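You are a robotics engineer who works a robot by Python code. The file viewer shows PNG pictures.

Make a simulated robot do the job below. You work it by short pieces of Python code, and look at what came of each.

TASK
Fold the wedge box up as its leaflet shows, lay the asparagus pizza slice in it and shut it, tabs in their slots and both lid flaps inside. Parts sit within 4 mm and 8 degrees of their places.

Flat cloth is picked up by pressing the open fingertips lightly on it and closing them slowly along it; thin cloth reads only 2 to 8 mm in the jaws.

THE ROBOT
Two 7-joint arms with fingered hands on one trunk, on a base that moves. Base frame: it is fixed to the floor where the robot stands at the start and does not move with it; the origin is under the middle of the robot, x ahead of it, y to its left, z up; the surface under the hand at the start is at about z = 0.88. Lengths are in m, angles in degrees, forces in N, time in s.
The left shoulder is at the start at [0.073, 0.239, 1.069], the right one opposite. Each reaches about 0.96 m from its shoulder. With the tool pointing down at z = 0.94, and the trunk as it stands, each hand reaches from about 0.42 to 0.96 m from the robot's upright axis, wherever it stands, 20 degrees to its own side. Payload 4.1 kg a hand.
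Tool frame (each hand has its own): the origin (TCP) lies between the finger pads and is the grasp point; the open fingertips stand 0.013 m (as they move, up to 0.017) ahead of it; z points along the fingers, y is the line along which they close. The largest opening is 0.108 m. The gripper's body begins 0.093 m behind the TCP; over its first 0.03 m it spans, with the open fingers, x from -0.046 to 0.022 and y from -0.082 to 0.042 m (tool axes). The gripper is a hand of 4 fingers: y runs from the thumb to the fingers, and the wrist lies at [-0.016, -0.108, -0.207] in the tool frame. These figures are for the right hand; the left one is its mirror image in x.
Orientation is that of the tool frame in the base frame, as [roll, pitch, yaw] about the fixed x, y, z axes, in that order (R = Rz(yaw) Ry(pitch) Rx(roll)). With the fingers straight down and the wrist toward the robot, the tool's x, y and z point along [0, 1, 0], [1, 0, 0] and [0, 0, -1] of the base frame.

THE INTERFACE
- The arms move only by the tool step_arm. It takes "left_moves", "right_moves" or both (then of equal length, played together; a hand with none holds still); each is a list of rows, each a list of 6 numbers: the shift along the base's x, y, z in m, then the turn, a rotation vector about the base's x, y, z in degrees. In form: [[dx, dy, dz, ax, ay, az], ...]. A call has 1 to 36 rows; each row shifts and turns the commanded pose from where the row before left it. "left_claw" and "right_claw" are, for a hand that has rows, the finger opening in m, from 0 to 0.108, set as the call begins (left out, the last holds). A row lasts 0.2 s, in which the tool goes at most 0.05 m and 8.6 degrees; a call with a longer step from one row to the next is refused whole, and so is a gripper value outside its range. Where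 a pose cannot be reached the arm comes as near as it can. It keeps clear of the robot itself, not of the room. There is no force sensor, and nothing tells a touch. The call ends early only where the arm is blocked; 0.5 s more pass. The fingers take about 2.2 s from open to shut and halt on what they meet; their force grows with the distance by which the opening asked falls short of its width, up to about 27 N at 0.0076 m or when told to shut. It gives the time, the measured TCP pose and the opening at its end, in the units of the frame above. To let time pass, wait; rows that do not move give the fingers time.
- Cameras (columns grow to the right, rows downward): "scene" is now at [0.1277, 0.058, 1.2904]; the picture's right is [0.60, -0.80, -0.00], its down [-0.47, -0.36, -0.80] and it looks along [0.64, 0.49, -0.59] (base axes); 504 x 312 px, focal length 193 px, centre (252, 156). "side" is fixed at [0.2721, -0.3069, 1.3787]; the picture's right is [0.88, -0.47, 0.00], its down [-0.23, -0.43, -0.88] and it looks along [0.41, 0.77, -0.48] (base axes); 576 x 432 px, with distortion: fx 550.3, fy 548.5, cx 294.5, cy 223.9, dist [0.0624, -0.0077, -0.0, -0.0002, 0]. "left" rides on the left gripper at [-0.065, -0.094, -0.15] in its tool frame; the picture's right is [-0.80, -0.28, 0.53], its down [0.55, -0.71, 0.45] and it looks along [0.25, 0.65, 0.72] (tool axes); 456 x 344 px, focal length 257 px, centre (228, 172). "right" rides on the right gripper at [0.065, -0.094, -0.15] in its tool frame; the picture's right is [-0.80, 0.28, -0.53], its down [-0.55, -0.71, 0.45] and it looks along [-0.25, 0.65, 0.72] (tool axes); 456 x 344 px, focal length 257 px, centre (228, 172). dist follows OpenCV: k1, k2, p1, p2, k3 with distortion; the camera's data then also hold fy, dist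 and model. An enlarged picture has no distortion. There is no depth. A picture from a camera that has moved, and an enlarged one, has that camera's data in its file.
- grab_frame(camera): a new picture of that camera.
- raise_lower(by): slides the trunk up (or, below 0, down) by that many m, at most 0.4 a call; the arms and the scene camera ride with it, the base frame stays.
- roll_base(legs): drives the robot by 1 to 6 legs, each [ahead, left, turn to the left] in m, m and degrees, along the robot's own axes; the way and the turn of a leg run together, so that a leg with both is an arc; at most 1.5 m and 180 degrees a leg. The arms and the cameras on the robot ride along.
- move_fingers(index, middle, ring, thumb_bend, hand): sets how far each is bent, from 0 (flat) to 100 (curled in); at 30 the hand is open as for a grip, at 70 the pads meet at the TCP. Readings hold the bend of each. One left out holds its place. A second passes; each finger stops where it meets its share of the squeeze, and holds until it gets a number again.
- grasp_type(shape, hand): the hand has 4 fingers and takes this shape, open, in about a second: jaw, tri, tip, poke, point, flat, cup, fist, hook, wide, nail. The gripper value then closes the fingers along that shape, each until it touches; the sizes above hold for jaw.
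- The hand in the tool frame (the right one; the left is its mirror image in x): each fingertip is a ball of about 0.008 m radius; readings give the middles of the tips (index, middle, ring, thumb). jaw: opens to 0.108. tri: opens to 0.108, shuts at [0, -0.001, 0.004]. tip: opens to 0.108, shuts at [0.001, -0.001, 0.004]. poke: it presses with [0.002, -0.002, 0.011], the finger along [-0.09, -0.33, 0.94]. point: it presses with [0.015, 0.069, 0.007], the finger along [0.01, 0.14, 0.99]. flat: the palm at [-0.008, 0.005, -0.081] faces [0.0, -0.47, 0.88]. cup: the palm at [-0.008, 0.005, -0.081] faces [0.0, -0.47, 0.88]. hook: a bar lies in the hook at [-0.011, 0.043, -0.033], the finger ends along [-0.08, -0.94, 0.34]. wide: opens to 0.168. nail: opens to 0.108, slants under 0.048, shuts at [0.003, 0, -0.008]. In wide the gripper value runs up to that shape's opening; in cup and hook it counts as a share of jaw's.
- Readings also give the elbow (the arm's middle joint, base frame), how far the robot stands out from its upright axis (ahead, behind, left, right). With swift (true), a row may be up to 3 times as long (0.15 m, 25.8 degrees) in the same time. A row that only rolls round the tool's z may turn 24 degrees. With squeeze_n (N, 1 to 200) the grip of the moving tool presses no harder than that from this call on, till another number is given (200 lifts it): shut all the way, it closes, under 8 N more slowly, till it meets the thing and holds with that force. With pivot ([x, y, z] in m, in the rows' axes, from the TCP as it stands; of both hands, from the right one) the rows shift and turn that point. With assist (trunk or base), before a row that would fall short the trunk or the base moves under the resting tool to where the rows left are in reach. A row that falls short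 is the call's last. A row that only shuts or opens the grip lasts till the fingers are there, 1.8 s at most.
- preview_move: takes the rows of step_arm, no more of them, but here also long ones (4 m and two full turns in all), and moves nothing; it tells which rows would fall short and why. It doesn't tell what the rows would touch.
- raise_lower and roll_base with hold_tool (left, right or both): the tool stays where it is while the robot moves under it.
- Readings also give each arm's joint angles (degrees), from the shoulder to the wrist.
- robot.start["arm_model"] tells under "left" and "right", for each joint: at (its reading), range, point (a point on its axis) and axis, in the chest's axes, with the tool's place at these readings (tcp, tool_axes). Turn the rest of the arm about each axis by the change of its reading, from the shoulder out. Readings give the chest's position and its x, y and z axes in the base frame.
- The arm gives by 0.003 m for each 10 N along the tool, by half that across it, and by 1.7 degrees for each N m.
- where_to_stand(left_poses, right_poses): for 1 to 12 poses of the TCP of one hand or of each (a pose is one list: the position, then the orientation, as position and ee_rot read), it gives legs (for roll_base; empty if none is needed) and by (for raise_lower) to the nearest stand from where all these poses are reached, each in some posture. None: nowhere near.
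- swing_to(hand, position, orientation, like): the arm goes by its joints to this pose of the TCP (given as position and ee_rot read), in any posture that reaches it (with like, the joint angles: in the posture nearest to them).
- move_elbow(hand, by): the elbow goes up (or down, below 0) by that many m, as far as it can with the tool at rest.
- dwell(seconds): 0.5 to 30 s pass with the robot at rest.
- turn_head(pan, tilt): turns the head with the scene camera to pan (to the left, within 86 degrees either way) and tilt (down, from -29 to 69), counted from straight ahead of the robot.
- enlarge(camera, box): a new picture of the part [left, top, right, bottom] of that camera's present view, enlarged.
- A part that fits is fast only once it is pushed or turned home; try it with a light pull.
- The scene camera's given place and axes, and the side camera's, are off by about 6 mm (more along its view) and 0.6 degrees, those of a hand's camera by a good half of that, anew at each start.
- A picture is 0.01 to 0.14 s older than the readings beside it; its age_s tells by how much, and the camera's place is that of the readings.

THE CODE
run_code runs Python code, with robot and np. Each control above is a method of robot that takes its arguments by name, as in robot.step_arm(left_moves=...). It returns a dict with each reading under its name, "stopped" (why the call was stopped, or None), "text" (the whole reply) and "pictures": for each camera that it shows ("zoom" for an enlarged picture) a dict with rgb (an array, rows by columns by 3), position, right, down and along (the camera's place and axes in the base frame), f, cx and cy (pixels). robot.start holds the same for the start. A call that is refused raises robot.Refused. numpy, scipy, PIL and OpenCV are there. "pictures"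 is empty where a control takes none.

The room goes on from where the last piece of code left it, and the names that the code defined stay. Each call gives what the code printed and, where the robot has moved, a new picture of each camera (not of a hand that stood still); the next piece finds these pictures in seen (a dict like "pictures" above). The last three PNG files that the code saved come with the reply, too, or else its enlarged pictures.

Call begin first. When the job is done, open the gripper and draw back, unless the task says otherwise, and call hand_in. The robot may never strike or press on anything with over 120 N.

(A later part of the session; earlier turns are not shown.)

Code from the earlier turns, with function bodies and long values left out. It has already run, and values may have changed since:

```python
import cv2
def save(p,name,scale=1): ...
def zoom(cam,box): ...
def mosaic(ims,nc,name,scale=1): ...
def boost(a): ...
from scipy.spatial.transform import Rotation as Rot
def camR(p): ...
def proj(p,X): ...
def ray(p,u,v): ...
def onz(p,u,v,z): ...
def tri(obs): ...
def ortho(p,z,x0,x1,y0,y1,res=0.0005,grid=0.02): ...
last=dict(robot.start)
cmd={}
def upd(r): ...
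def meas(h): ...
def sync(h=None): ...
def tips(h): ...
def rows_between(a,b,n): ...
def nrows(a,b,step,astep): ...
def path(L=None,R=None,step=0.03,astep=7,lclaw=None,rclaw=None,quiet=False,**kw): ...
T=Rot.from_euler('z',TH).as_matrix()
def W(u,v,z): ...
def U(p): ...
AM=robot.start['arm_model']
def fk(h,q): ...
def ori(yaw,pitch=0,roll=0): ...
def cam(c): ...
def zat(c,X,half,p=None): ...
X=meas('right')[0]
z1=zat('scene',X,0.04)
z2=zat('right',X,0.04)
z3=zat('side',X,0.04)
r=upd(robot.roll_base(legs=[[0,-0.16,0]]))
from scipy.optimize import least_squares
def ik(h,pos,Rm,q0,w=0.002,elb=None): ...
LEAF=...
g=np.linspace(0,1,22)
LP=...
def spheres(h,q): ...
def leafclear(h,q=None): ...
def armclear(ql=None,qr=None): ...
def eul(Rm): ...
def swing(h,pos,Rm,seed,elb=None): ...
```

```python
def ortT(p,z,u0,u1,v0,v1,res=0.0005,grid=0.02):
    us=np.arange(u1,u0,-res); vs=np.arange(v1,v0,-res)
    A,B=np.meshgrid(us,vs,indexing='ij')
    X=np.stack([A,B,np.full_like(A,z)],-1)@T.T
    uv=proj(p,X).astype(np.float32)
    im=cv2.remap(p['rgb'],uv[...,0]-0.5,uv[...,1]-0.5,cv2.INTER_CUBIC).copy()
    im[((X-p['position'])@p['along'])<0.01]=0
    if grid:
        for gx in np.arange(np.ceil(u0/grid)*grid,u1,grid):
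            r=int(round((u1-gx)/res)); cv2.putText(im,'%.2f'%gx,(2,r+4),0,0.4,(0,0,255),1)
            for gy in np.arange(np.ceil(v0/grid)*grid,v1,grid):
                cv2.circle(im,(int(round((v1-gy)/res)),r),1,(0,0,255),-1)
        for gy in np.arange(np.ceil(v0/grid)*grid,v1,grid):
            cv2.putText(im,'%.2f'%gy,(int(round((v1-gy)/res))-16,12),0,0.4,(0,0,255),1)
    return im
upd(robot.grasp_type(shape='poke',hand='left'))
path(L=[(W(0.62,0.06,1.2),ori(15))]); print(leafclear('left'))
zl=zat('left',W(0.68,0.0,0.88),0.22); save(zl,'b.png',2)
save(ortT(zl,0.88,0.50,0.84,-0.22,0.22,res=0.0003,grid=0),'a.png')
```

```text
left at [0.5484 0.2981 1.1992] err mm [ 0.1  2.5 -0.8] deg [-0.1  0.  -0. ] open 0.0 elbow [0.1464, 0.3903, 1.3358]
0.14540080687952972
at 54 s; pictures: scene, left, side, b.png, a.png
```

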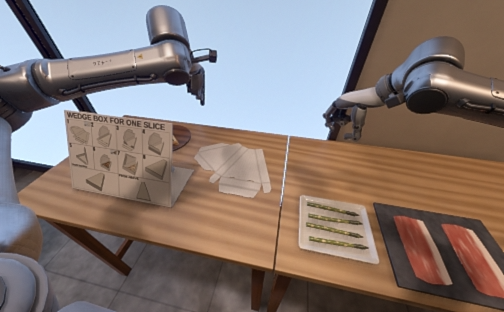

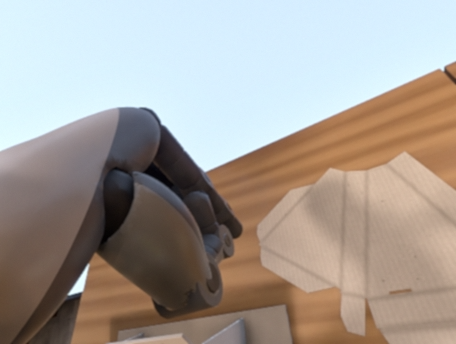

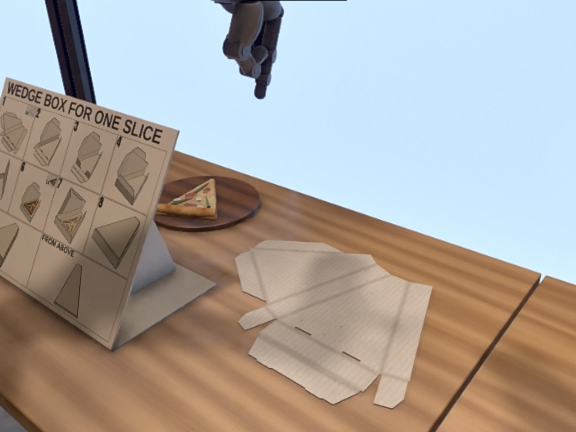

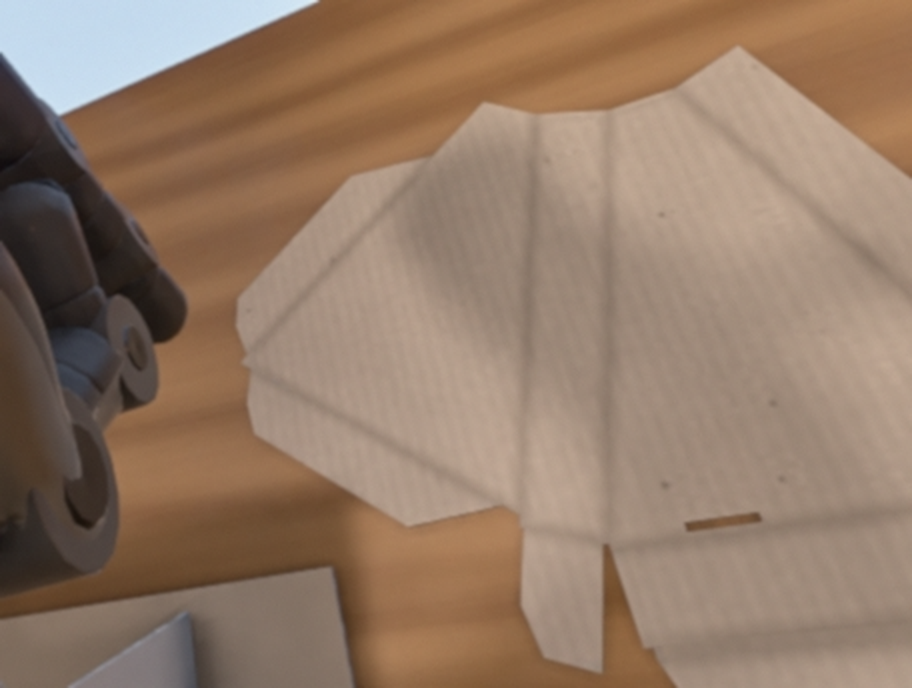

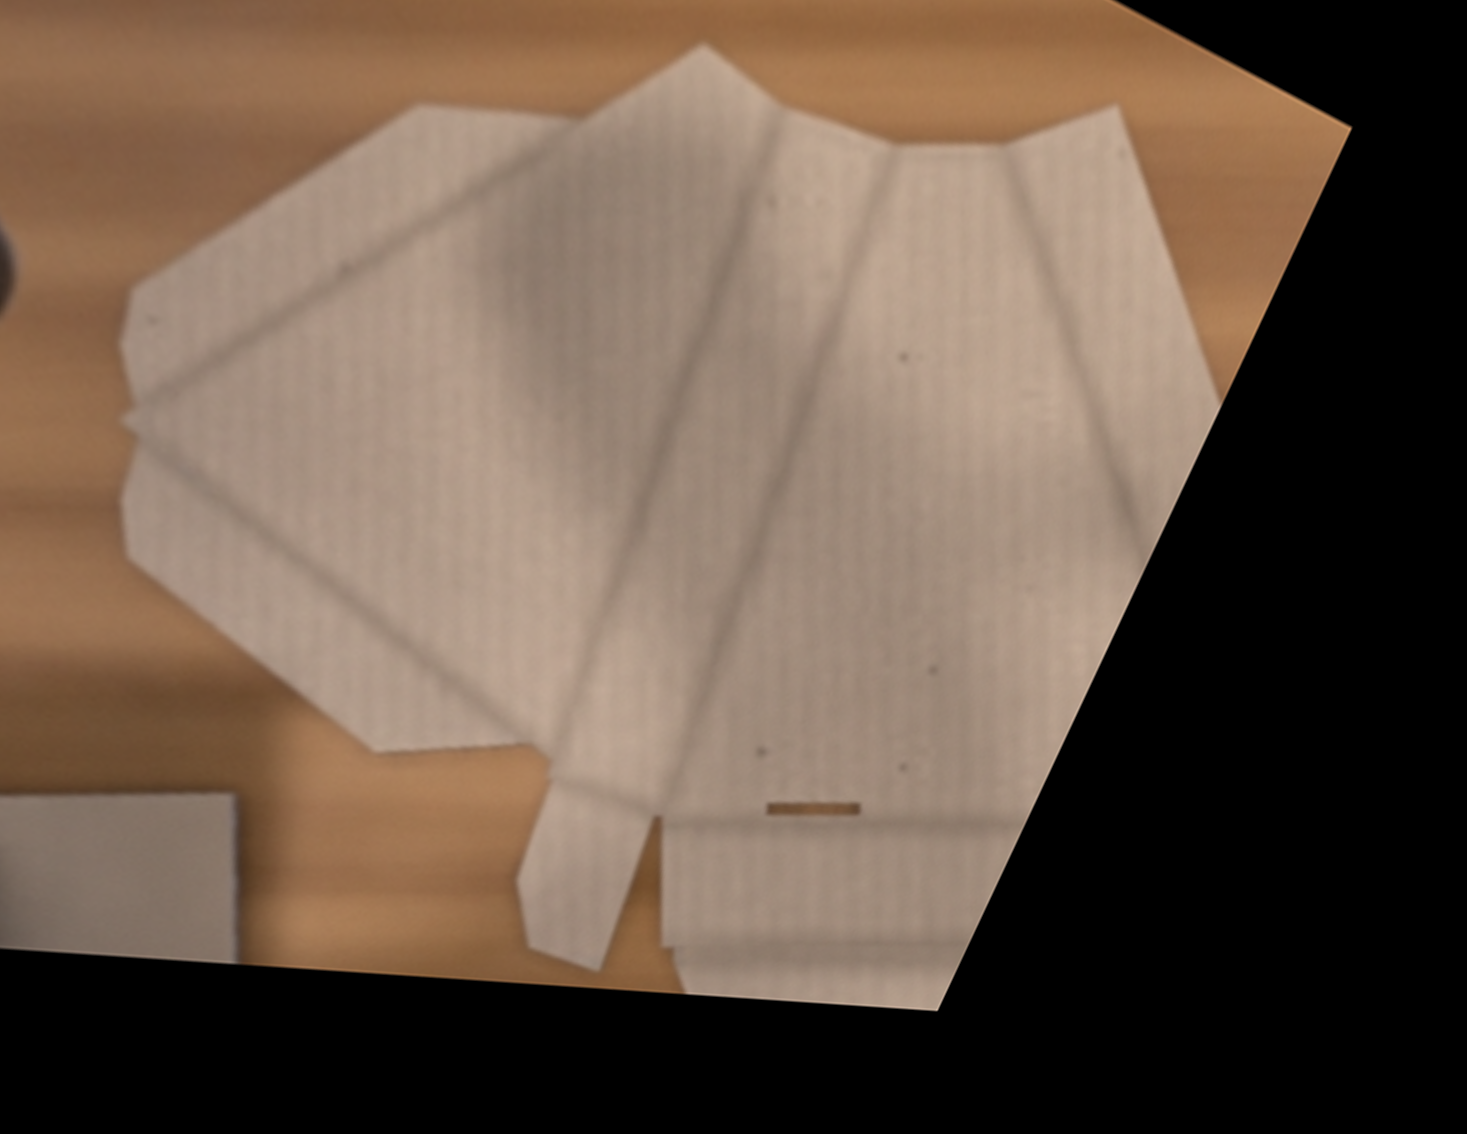

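```python
views=[]
def addview(c,X=None,half=0.24):
    p=zat(c,W(0.67,0.0,0.88) if X is None else X,half); p=dict(p); p['cam']=c; views.append(p); return p
addview('side'); addview('scene'); addview('left')
for P,o in [((0.60,-0.02,1.2),ori(15,-15)),((0.70,-0.05,1.15),ori(0,-25,-10)),((0.60,-0.10,1.10),ori(30,0,0))]:
    path(L=[(W(*P),o)]); print(leafclear('left'),armclear()); upd(robot.dwell(seconds=0.5)); addview('left')
path(L=[(W(0.55,0.05,1.28),ori(0))])
upd(robot.grasp_type(shape='poke',hand='right'))
for P,o in [((0.60,-0.2,1.15),ori(30,0)),((0.70,-0.15,1.12),ori(0,-20,0)),((0.68,-0.22,1.02),ori(50,0,0))]:
    path(R=[(W(*P),o)]); print(armclear()); upd(robot.dwell(seconds=0.5)); addview('right')
mosaic([ortT(p,0.88,0.48,0.84,-0.22,0.22,res=0.0008,grid=0.04) for p in views],3,'a.png')
```

```text
left at [0.5612 0.2147 1.1998] err mm [ 0.3  0.6 -0.2] deg [0.2 0.4 0.1] open 0.0 elbow [0.2179, 0.3597, 1.3499]
0.18179493750607778 0.21702162707799763
left at [0.666  0.2283 1.1475] err mm [ 1.3  3.1 -2.5] deg [ 0.   0.1 -0.2] open 0.0 elbow [0.2949, 0.3142, 1.3099]
0.14143237517422966 0.22798473799581673
left at [0.5917 0.1426 1.0985] err mm [-0.2  2.3 -1.5] deg [ 0.2  0.3 -0.1] open 0.0 elbow [0.2873, 0.3225, 1.2909]
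0.14488111042949342 0.08983107232051582
left at [0.4882 0.2614 1.2789] err mm [ 0.6  2.2 -1.1] deg [ 0.1  0.  -0.2] open 0.0 elbow [0.0895, 0.391, 1.3786]
right at [0.6295 0.0502 1.1482] err mm [-1.1  2.1 -1.8] deg [-0.2  0.  -0.3] open 0.0 elbow [0.6134, -0.3876, 1.32]
0.15712122579050664
right at [0.7018 0.1343 1.1189] err mm [-1.6  1.3 -1.1] deg [-0.1  0.2 -0. ] open 0.0 elbow [0.5663, -0.2244, 1.3222]
0.11998530370779367
right at [0.7119 0.0606 1.0188] err mm [-0.2 -0.1 -1.2] deg [-0.1 -0.2 -0.2] open 0.0 elbow [0.6128, -0.3874, 1.2421]
0.3071965187632748
at 71 s; pictures: scene, right, left, side, a.png
```

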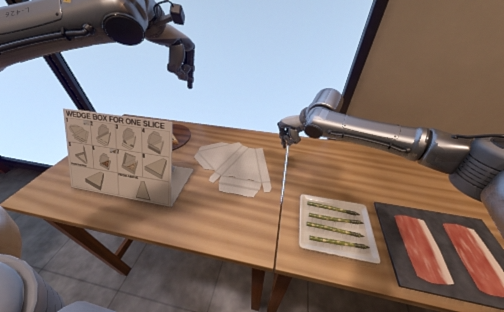

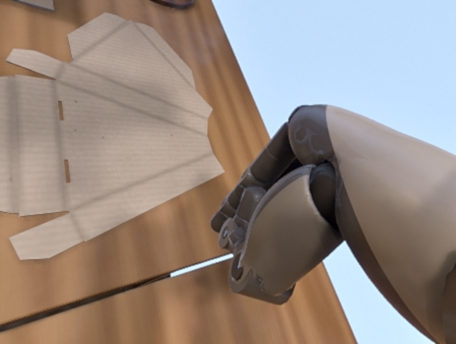

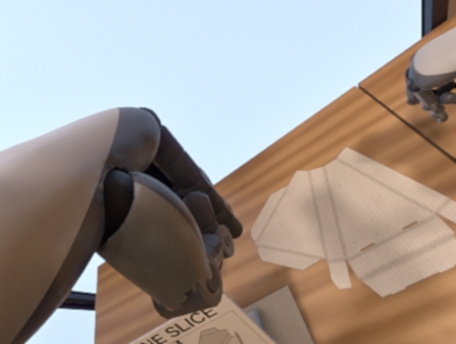

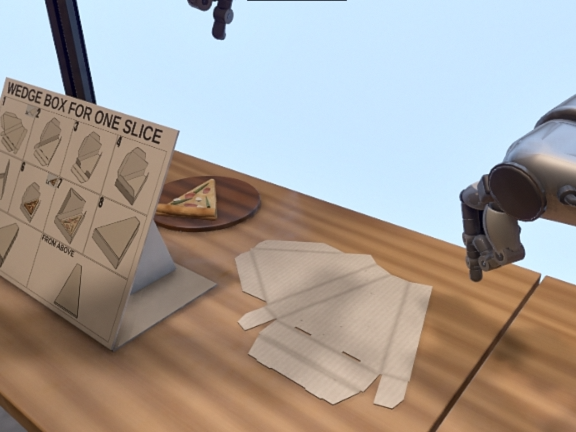

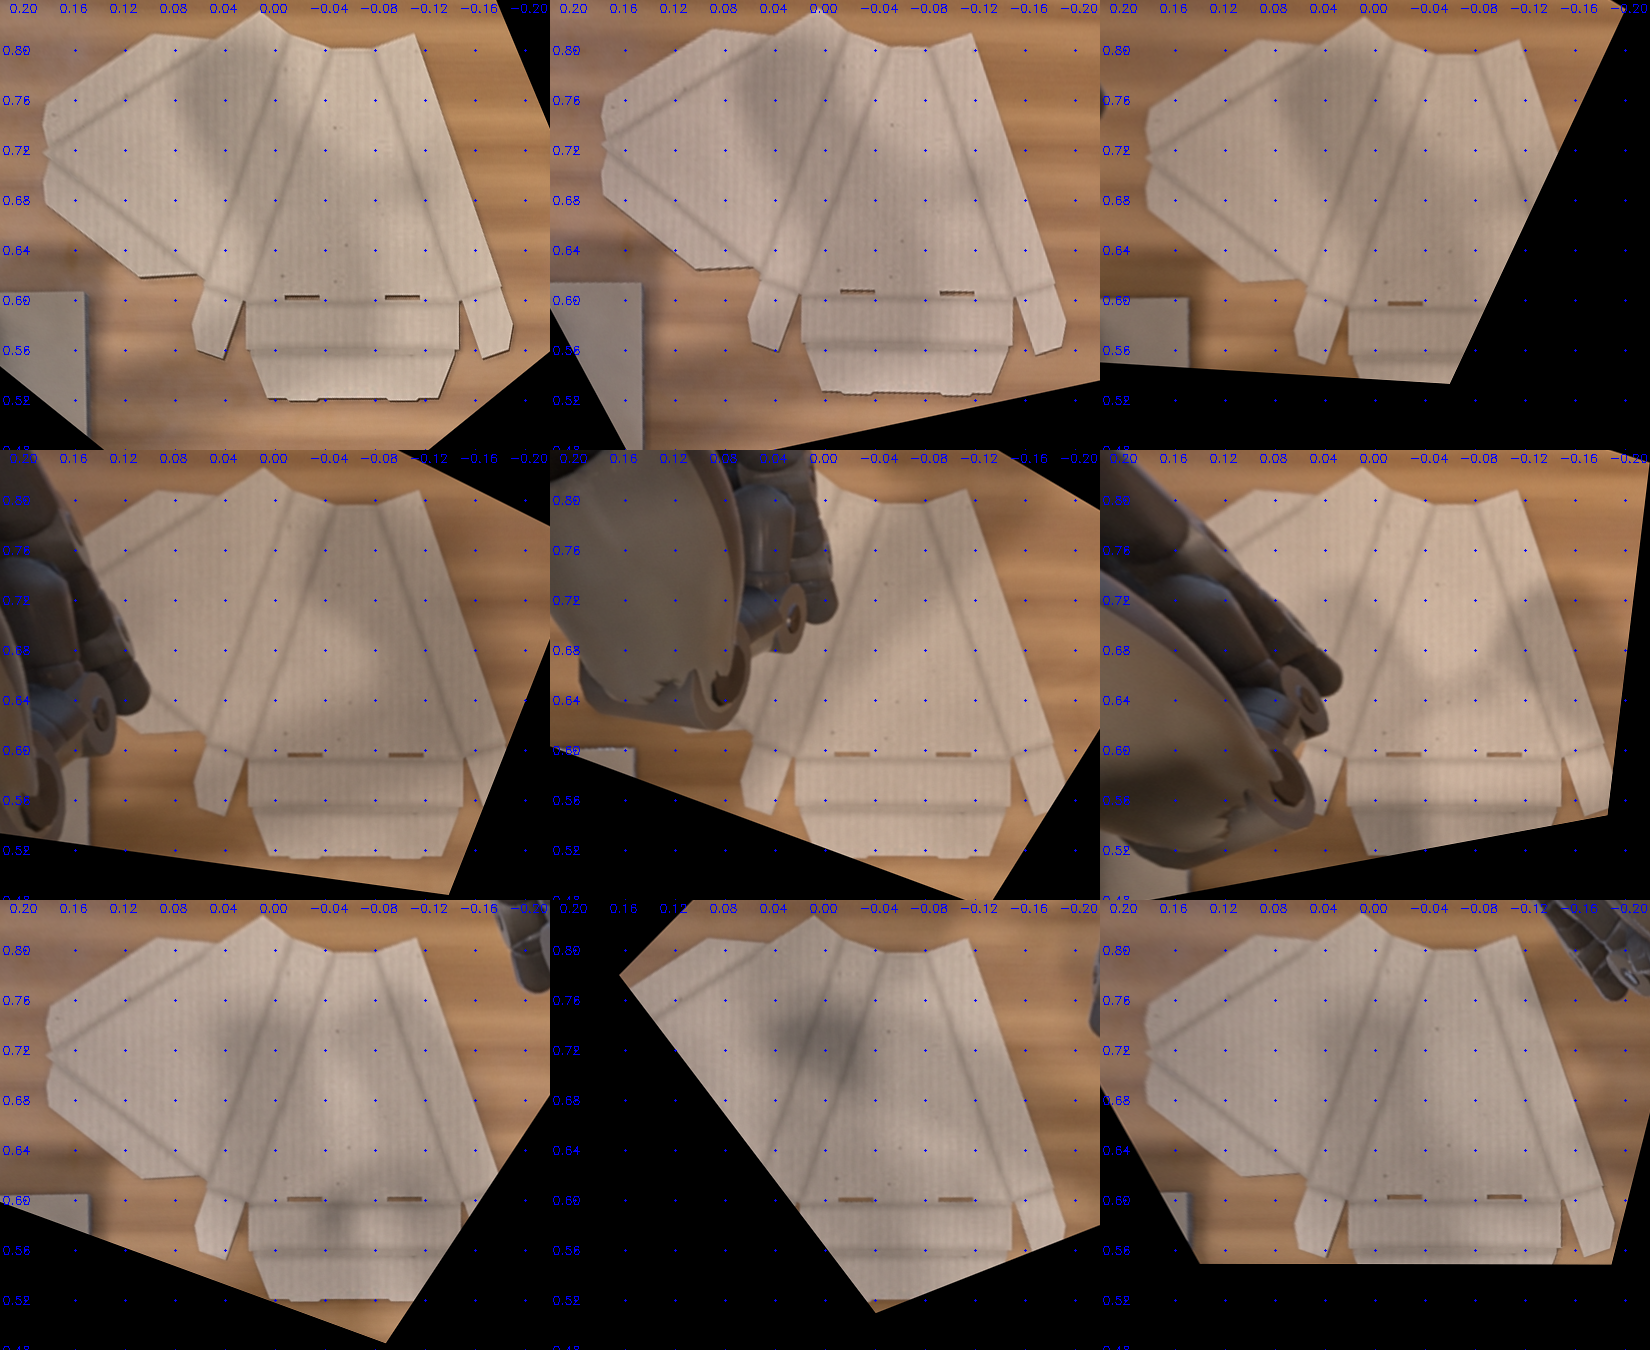

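```python
from scipy.ndimage import map_coordinates, gaussian_filter1d
OUT=np.array([(204,17),(216.5,50),(234.5,73.5),(212,109.5),(216.3,159.5),(160.5,245),(143.5,248.5),(124.5,244.5),(121.5,248),(117,243.5),(98,248),(80.5,246.5),(21.5,172.5),(24.5,125.5),(19,119),(13.5,120),(-16.5,129.5),(-36.5,126),(-44,104.5),(2.5,88.5),(2.5,85.5),(-36,85.5),(-36,82),(-76,69),(-76,-69),(-36,-82),(-36,-85.5),(2.5,-85.5),(2.5,-88.5),(-44,-104.5),(-36.5,-126),(-16.5,-129.5),(13.5,-120),(216.5,-50),(204,-17)])/1000+[0.5925,-0.0645]
def corr(p,x):
    q=dict(p); Rc=camR(p)
    q['position']=np.array(p['position'])+x[:3]@Rc
    R2=Rot.from_rotvec(x[3:]).as_matrix()@Rc
    q['right'],q['down'],q['along']=R2; return q
def white(p):
    a=p['rgb'].astype(float); return a[...,2]/(a[...,0]+8)*np.clip(a[...,0]/120,0,1)
CAL={c:np.zeros(6) for c in('side','scene','left','right')}; ZC=0.88
def to3(P,z): return np.c_[P,np.full(len(P),z)]@T.T
def edgeobs(rng):
    obs=[]
    for k,p in enumerate(views):
        q=corr(p,CAL[p['cam']]); Wm=white(p); H,Wd=Wm.shape
        for i in range(len(OUT)):
            a,b=OUT[i],OUT[(i+1)%len(OUT)]; L=np.linalg.norm(b-a)
            if L<0.015: continue
            n=np.array([-(b-a)[1],(b-a)[0]])/L  # inward
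            for t in np.linspace(0.25,0.75,3 if L<0.06 else 7):
                if i==23 and not 0.4<t<0.6: continue
                s=np.arange(-rng,rng,0.0002); uv=proj(q,to3(a+(b-a)*t+s[:,None]*n,ZC))
                if uv.min()<3 or uv[:,0].max()>Wd-3 or uv[:,1].max()>H-3: continue
                pr=gaussian_filter1d(map_coordinates(Wm,[uv[:,1]-.5,uv[:,0]-.5],order=1),2,mode='nearest')
                rd=map_coordinates(p['rgb'][...,0].astype(float),[uv[:,1]-.5,uv[:,0]-.5],order=1)
                gr=np.gradient(pr); j=gr.argmax()
                if pr[-1]-pr[0]>0.12 and rd[-1]>130 and rd[0]>110 and 3<j<len(s)-3: obs.append((k,i,*uv[j]))
    return np.array(obs)
names=list(CAL); O0=OUT.copy()
for rng in (0.009,0.004):
    ob=edgeobs(rng); print(len(ob),np.bincount(ob[:,0].astype(int)))
    def res(x):
        z=x[0]; V=x[25:].reshape(-1,2); out=[]
        for k,p in enumerate(views):
            j=names.index(p['cam']); q=corr(p,x[1+6*j:7+6*j]); o=ob[ob[:,0]==k]; i=o[:,1].astype(int)
            d=np.c_[(o[:,2]-q['cx'])/q['f'],(o[:,3]-q['cy'])/q['f'],np.ones(len(o))]@camR(q)
            X=((q['position']+d*((z-q['position'][2])/d[:,2])[:,None])@T)[:,:2]
            a,b=V[i],V[(i+1)%len(V)]; e=(b-a)/np.linalg.norm(b-a,axis=1)[:,None]
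            out.append(((X-a)[:,0]*e[:,1]-(X-a)[:,1]*e[:,0])/0.001)
        pri=x[1:25].reshape(4,6)/np.array([[.004]*3+[.007]*3]*2+[[.002]*3+[.004]*3]*2)
        dv=V-O0
        return np.concatenate(out+[pri.ravel(),(dv-dv.mean(0)).ravel()/0.006])
    s=least_squares(res,np.r_[ZC,np.concatenate([CAL[n] for n in names]),OUT.ravel()],loss='soft_l1',x_scale=0.001,max_nfev=30)
    ZC=s.x[0]; OUT=s.x[25:].reshape(-1,2)
    for j,n in enumerate(names): CAL[n]=s.x[1+6*j:7+6*j]
    print(ZC,np.median(abs(s.fun[:len(ob)])),CAL)
print(((OUT-[0.5925,-0.0645])*1000).round(1).tolist())
mosaic([ortT(corr(p,CAL[p['cam']]),ZC,0.48,0.84,-0.22,0.22,res=0.0008,grid=0.04) for p in views],3,'a.png')
```

```text
530 [88 69 61 58 41 37 71 37 68]
0.8819880388611981 0.2880790291239187 {'side': array([-0.0012, -0.0006, -0.0005,  0.0003, -0.0006, -0.0019]), 'scene': array([-0.0027,  0.0003, -0.0105,  0.0007,  0.0036,  0.0085]), 'left': array([ 0.0028,  0.0005,  0.0024, -0.0048,  0.009 , -0.0003]), 'right': array([-0.0032, -0.0018, -0.0023, -0.    , -0.0054, -0.0016])}
600 [92 93 65 60 51 44 76 40 79]
0.8814351507848246 0.2423978291892822 {'side': array([-0.0008, -0.0004, -0.0003,  0.0002,  0.0001, -0.0034]), 'scene': array([-0.0028,  0.0002, -0.0104,  0.0013,  0.0039,  0.0087]), 'left': array([ 0.0029,  0.0007,  0.0027, -0.0046,  0.0095, -0.0007]), 'right': array([-0.0036, -0.0018, -0.0025,  0.0002, -0.0057, -0.0025])}
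[[206.2, 19.0], [218.3, 53.5], [236.6, 76.2], [214.1, 111.8], [218.3, 162.7], [163.4, 247.8], [146.5, 250.8], [127.4, 246.2], [124.1, 250.9], [119.3, 245.3], [99.8, 250.6], [83.3, 248.5], [24.6, 174.1], [27.0, 128.4], [21.6, 121.9], [15.6, 121.6], [-12.4, 131.9], [-33.4, 128.3], [-41.0, 106.6], [4.8, 90.5], [5.1, 88.7], [-33.4, 88.6], [-34.0, 86.6], [-72.4, 71.6], [-72.8, -64.9], [-33.9, -80.3], [-33.4, -82.2], [5.1, -82.0], [4.7, -84.3], [-41.3, -100.1], [-34.2, -121.5], [-15.3, -124.9], [19.6, -114.8], [218.1, -47.3], [206.3, -12.9]]
at 71 s; pictures: a.png
```

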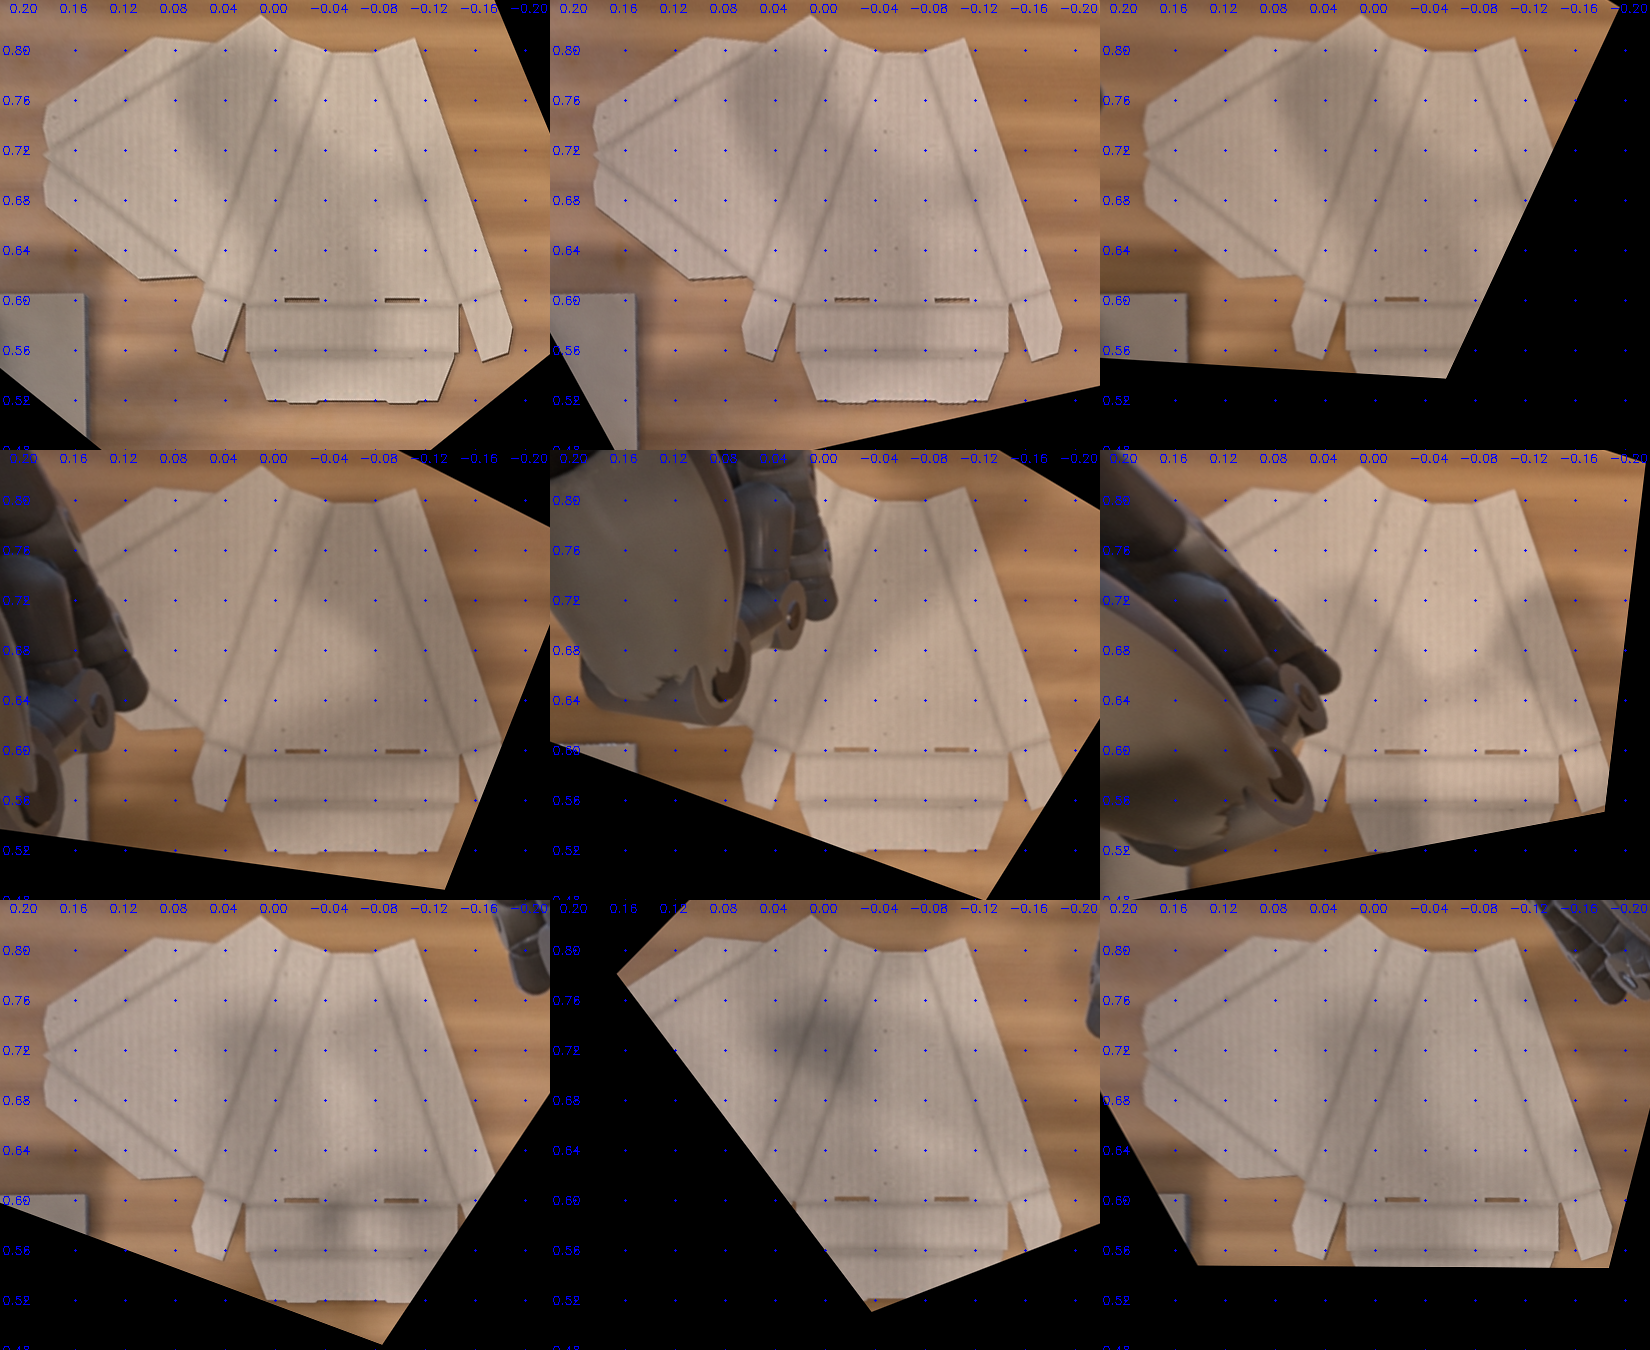

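```python
def mir(P): return [(a,-b) for a,b in P]
WL=[(2,86.7),(203.7,16),(215.7,50.4),(14,121)]; EL=[(2.3,87.3),(13,118.4),(-16,128.5),(-36.3,125),(-43.7,103.4)]
PAN={'floor':(None,None,[(0,87.3),(203.7,16),(203.7,-16),(0,-87.3)]),
'wl':('floor',((2,86.7),(203.7,16)),WL),'wr':('floor',((203.7,-16),(2,-86.7)),mir(WL)),
'el':('wl',((2,86.7),(14,121)),EL),'er':('wr',((14,-121),(2,-86.7)),mir(EL)),
'lid':('wl',((14,121),(215.7,50.4)),[(19,119.2),(215.7,50.4),(234,73),(121.6,247.7)]),
'fs':('lid',((121.6,247.7),(234,73)),[(211.4,108.4),(215.8,159.5),(161,244.6),(144,247.6),(125,242.6)]),
'fe':('lid',((19,119.2),(121.6,247.7)),[(117,242),(97.3,247.4),(80.8,245.3),(22,171),(24,125.4)]),
'end':('floor',((0,-85),(0,85)),[(0,85.4),(-36,85.4),(-36,-85.4),(0,-85.4)]),
'sp':('end',((-36,-85),(-36,85)),[(-36,83.4),(-42,81.5),(-42,-81.5),(-36,-83.4)]),
'inn':('sp',((-42,-85),(-42,85)),[(-42,81.5),(-75,68.3),(-75,52),(-76.7,52),(-76.7,28),(-75,28),(-75,-28),(-76.7,-28),(-76.7,-52),(-75,-52),(-75,-68.3),(-42,-81.5)])}
BOX=dict(u=0.595,v=-0.0613,yaw=0.,z=0.8807,rx=0.,ry=0.,**{k:0. for k in PAN if k!='floor'})
def ptf(k,B):
    """flat mm -> world"""
    if k=='floor':
        Rm=T@Rot.from_euler('xyz',[B['rx'],B['ry'],B['yaw']],degrees=True).as_matrix(); return Rm,W(B['u'],B['v'],B['z'])
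    par,(a,b),_=PAN[k]; Rp,tp=ptf(par,B); a=np.r_[a,0]/1000; b=np.r_[b,0]/1000
    Rh=Rot.from_rotvec((b-a)/np.linalg.norm(b-a)*np.radians(B[k])).as_matrix()
    return Rp@Rh,Rp@(a-Rh@a)+tp
def PP(k,pts,B=None):
    Rm,t=ptf(k,B or BOX); pts=np.array(pts,float)
    if pts.shape[-1]==2: pts=np.concatenate([pts,np.zeros(pts.shape[:-1]+(1,))],-1)
    return pts/1000@Rm.T+t
def BW(a,b,c=0): return PP('floor',[a,b,c])
def toB(X,B=None):
    Rm,t=ptf('floor',B or BOX); return (np.asarray(X)-t)@Rm*1000
def look_at(c,X,half=0.15):
    p=corr(zat(c,X,half),CAL[c]); p['cam']=c; return p
def overlay(p,B=None,sc=2,hands=True,only=None):
    im=cv2.resize(p['rgb'],None,fx=sc,fy=sc,interpolation=cv2.INTER_CUBIC).copy()
    for k in (only or PAN):
        X=PP(k,PAN[k][2],B)
        if (((X-p['position'])@p['along'])<0.02).any(): continue
        uv=(proj(p,X)*sc-.5)
        cv2.polylines(im,[np.round(uv*16).astype(np.int32)],True,(0,90,255) if k!='floor' else (0,200,0),1,cv2.LINE_AA,4)
    if hands:
        for h in('left','right'):
            for X in tips(h)[[0,3]]:
                d=(X-p['position'])@p['along']
                if d>0.03: cv2.circle(im,tuple(np.round(proj(p,X)*sc).astype(int).tolist()),int(0.008*p['f']/d*sc),(255,0,0),1,cv2.LINE_AA)
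    return im
B2=dict(BOX,wl=90,wr=90,el=109,er=109,end=90,sp=90,inn=90,lid=90,fs=90,fe=90)
for k in PAN: print(k,toB(PP(k,PAN[k][2],B2)).round(0).tolist())
upd(robot.grasp_type(shape='nail',hand='right'))
path(R=[(W(0.69,-0.22,0.98),ori(85))],rclaw=0.046); print(last['right_fingertips'],last['right_joint angles'])
r=upd(robot.move_fingers(index=95,hand='right')); print(last['right_fingertips'],last['right_bend'])
save(overlay(look_at('side',BW(80,0),0.25)),'a.png'); save(overlay(look_at('side',meas('right')[0],0.05),only=['floor']),'b.png')
```

```text
floor [[-0.0, 87.0, 0.0], [204.0, 16.0, 0.0], [204.0, -16.0, 0.0], [0.0, -87.0, 0.0]]
wl [[2.0, 87.0, 0.0], [204.0, 16.0, 0.0], [204.0, 16.0, 36.0], [2.0, 87.0, 36.0]]
wr [[2.0, -87.0, 0.0], [204.0, -16.0, 0.0], [204.0, -16.0, 36.0], [2.0, -87.0, 36.0]]
el [[2.0, 87.0, 1.0], [2.0, 87.0, 34.0], [2.0, 56.0, 34.0], [2.0, 38.0, 24.0], [2.0, 38.0, 1.0]]
er [[2.0, -87.0, 1.0], [2.0, -87.0, 34.0], [2.0, -56.0, 34.0], [2.0, -38.0, 24.0], [2.0, -38.0, 1.0]]
lid [[7.0, 85.0, 36.0], [204.0, 16.0, 36.0], [204.0, -13.0, 36.0], [7.0, -79.0, 36.0]]
fs [[164.0, -26.0, 36.0], [126.0, -39.0, 5.0], [30.0, -72.0, 5.0], [19.0, -76.0, 18.0], [13.0, -77.0, 36.0]]
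fe [[7.0, -72.0, 36.0], [7.0, -64.0, 18.0], [7.0, -52.0, 6.0], [7.0, 43.0, 6.0], [7.0, 77.0, 36.0]]
end [[0.0, 85.0, 0.0], [0.0, 85.0, 36.0], [-0.0, -85.0, 36.0], [-0.0, -85.0, 0.0]]
sp [[-0.0, 83.0, 36.0], [6.0, 82.0, 36.0], [6.0, -82.0, 36.0], [-0.0, -83.0, 36.0]]
inn [[6.0, 82.0, 36.0], [6.0, 68.0, 3.0], [6.0, 52.0, 3.0], [6.0, 52.0, 1.0], [6.0, 28.0, 1.0], [6.0, 28.0, 3.0], [6.0, -28.0, 3.0], [6.0, -28.0, 1.0], [6.0, -52.0, 1.0], [6.0, -52.0, 3.0], [6.0, -68.0, 3.0], [6.0, -82.0, 36.0]]
right at [0.7194 0.0653 0.979 ] err mm [-1.9  0.7 -1. ] deg [ 0.1  0.1 -0.1] open 0.0486 elbow [0.6039, -0.3389, 1.2191]
[[0.0, 0.03, -0.0078], [-0.0093, -0.0041, -0.0509], [-0.0266, -0.0082, -0.0596], [-0.0018, -0.0327, -0.0077]] [75.7, 29.9, -66.7, 71.9, 100.7, -58.1, -35.9]
[[0.006, -0.0081, -0.0265], [-0.0093, -0.0041, -0.0509], [-0.027, -0.0076, -0.0608], [-0.0014, -0.0321, -0.0099]] [83.0, 93.0, 95.0, 25.0]
at 75 s; pictures: scene, right, side, a.png, b.png
```

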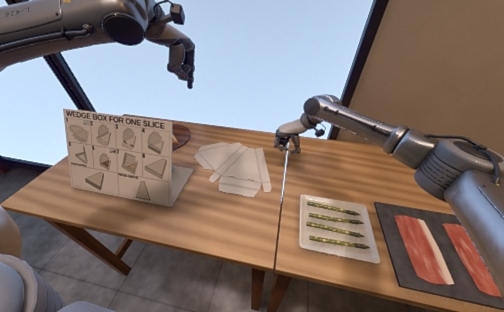

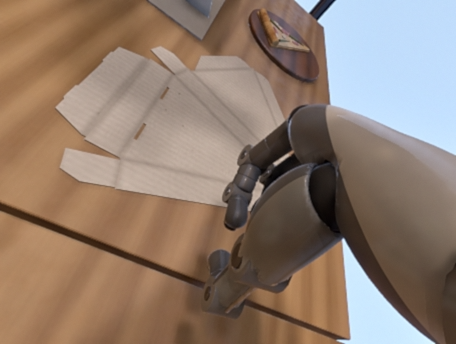

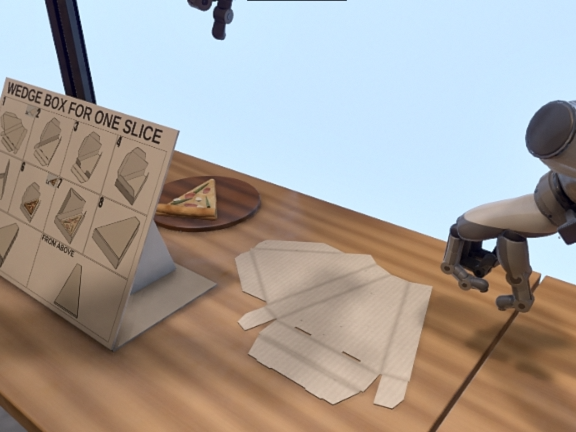

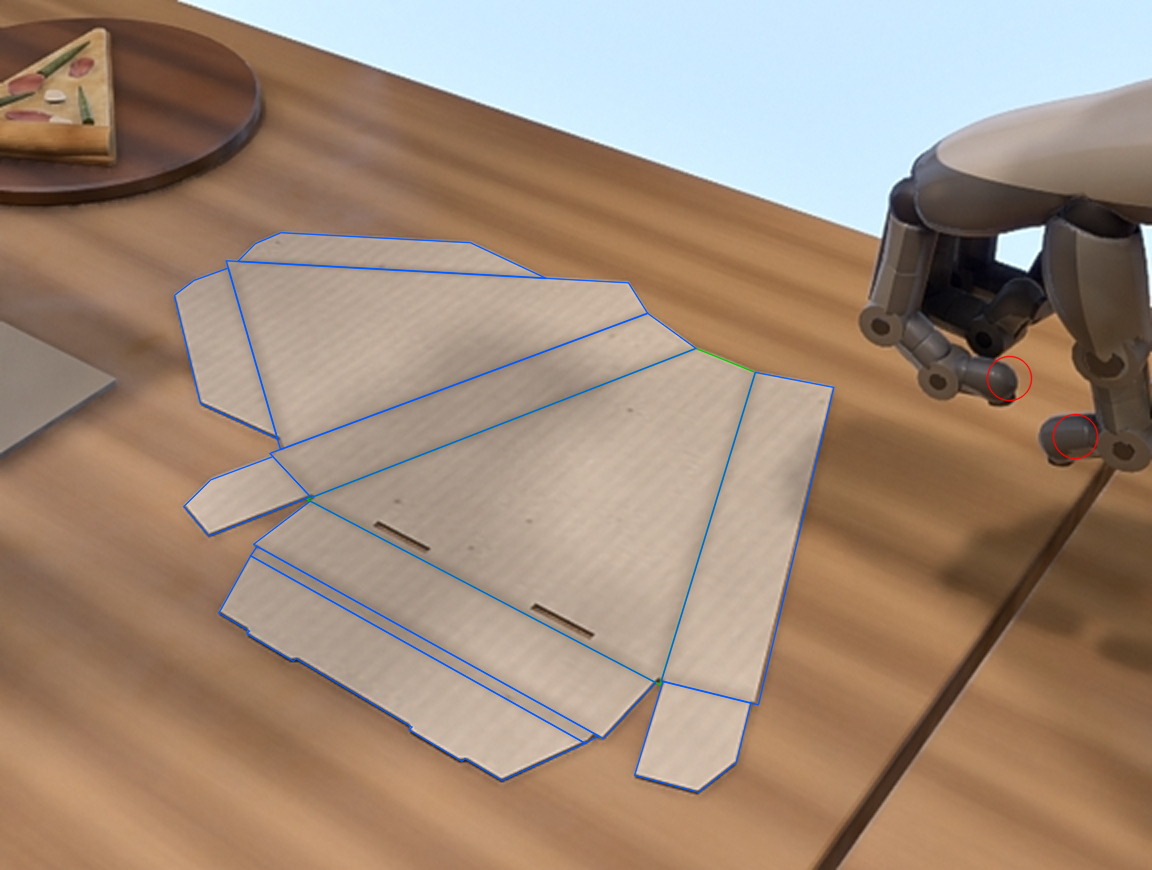

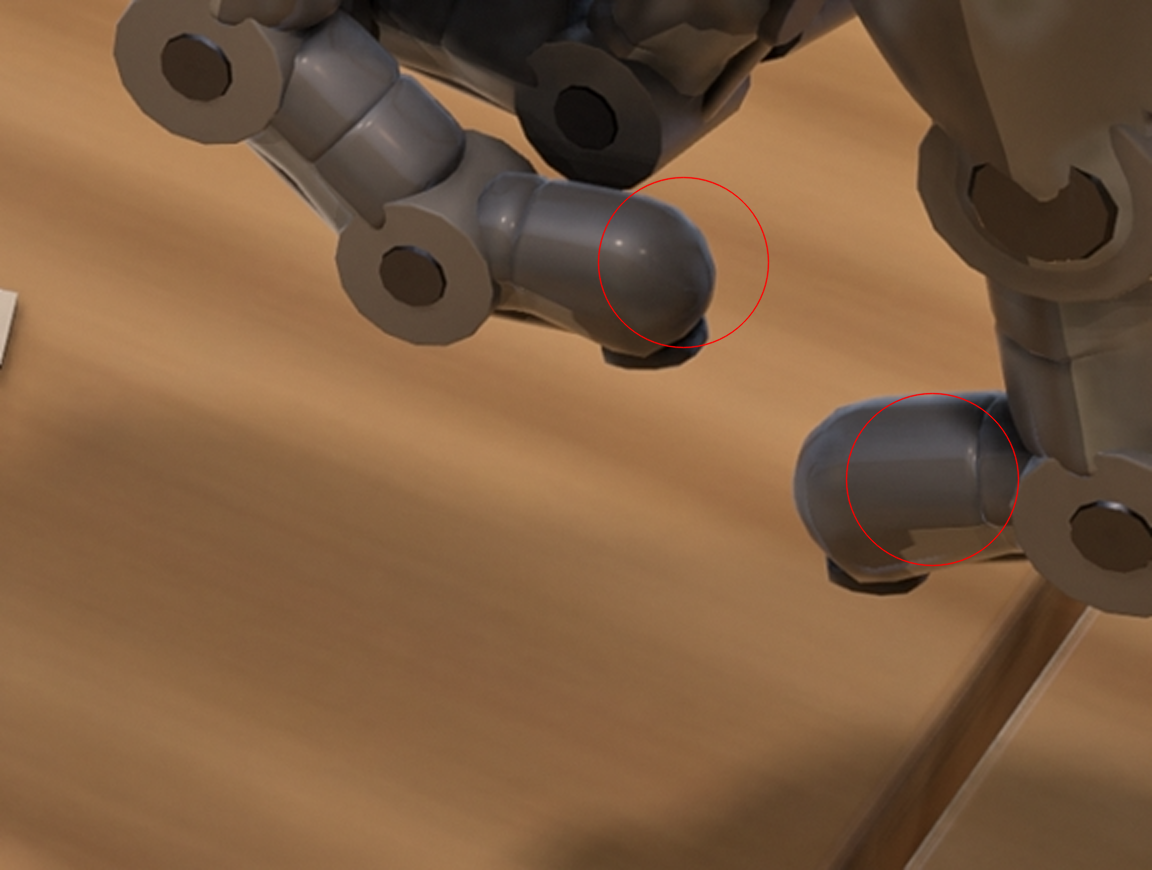

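```python
def tipT(h,i=0): return np.array(last[h+'_fingertips'][i])
def at(h,X,Rm,off): return (np.asarray(X)-Rm@np.asarray(off),Rm)
RL=ori(10,0,0); offL=tipT('left'); print(offL)
path(L=[at('left',BW(75,15,200),RL,offL)]); print(leafclear('left'),armclear())
path(L=[at('left',BW(75,15,60),RL,offL)]); print(leafclear('left'),armclear())
for c in [20,14,12,10,8,6]:
    path(L=[at('left',BW(75,15,c),RL,offL)],quiet=True); print(c,toB(tips('left')[0]).round(1),((meas('left')[0]-cmd['left'][0])*1000).round(1),tipT('left'))
print(leafclear('left'),armclear())
save(overlay(look_at('side',tips('left')[0],0.05)),'a.png'); save(overlay(look_at('left',tips('left')[0],0.05)),'b.png'); save(overlay(look_at('right',tips('left')[0],0.05)),'c.png')
```

```text
[-0.0024  0.0011  0.0023]
left at [0.6336 0.2218 1.0825] err mm [ 0.2  3.4 -0.5] deg [0.2 0.4 0. ] open 0.0 elbow [0.2402, 0.3546, 1.2701]
0.11473618123704649 0.13547315667356888
left at [0.6344 0.2204 0.9419] err mm [ 1.   2.  -1.1] deg [0.3 0.3 0. ] open 0.0 elbow [0.2347, 0.3439, 1.1914]
0.05754582259295606 0.07994494622132453
20 [77.  18.3 18.2] [ 0.5  3.8 -1.8] [-0.0024  0.0011  0.0023]
14 [76.9 17.2 12.8] [ 0.9  2.7 -1.2] [-0.0024  0.0011  0.0023]
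12 [76.5 17.3 11.7] [ 0.5  2.7 -0.3] [-0.0024  0.0011  0.0023]
10 [75.2 18.1 10.1] [0.7 2.9 1.5] [-0.0015 -0.0004  0.0037]
8 [74.9 17.7  9.1] [0.6 2.5 2.5] [-0.0015 -0.0004  0.0037]
6 [75.4 16.4  8.9] [0.7 2.6 4.3] [-0.0029 -0.0003  0.0037]
0.04390875989688469 0.07917243426060644
at 82 s; pictures: scene, right, left, side, a.png, b.png, c.png
```

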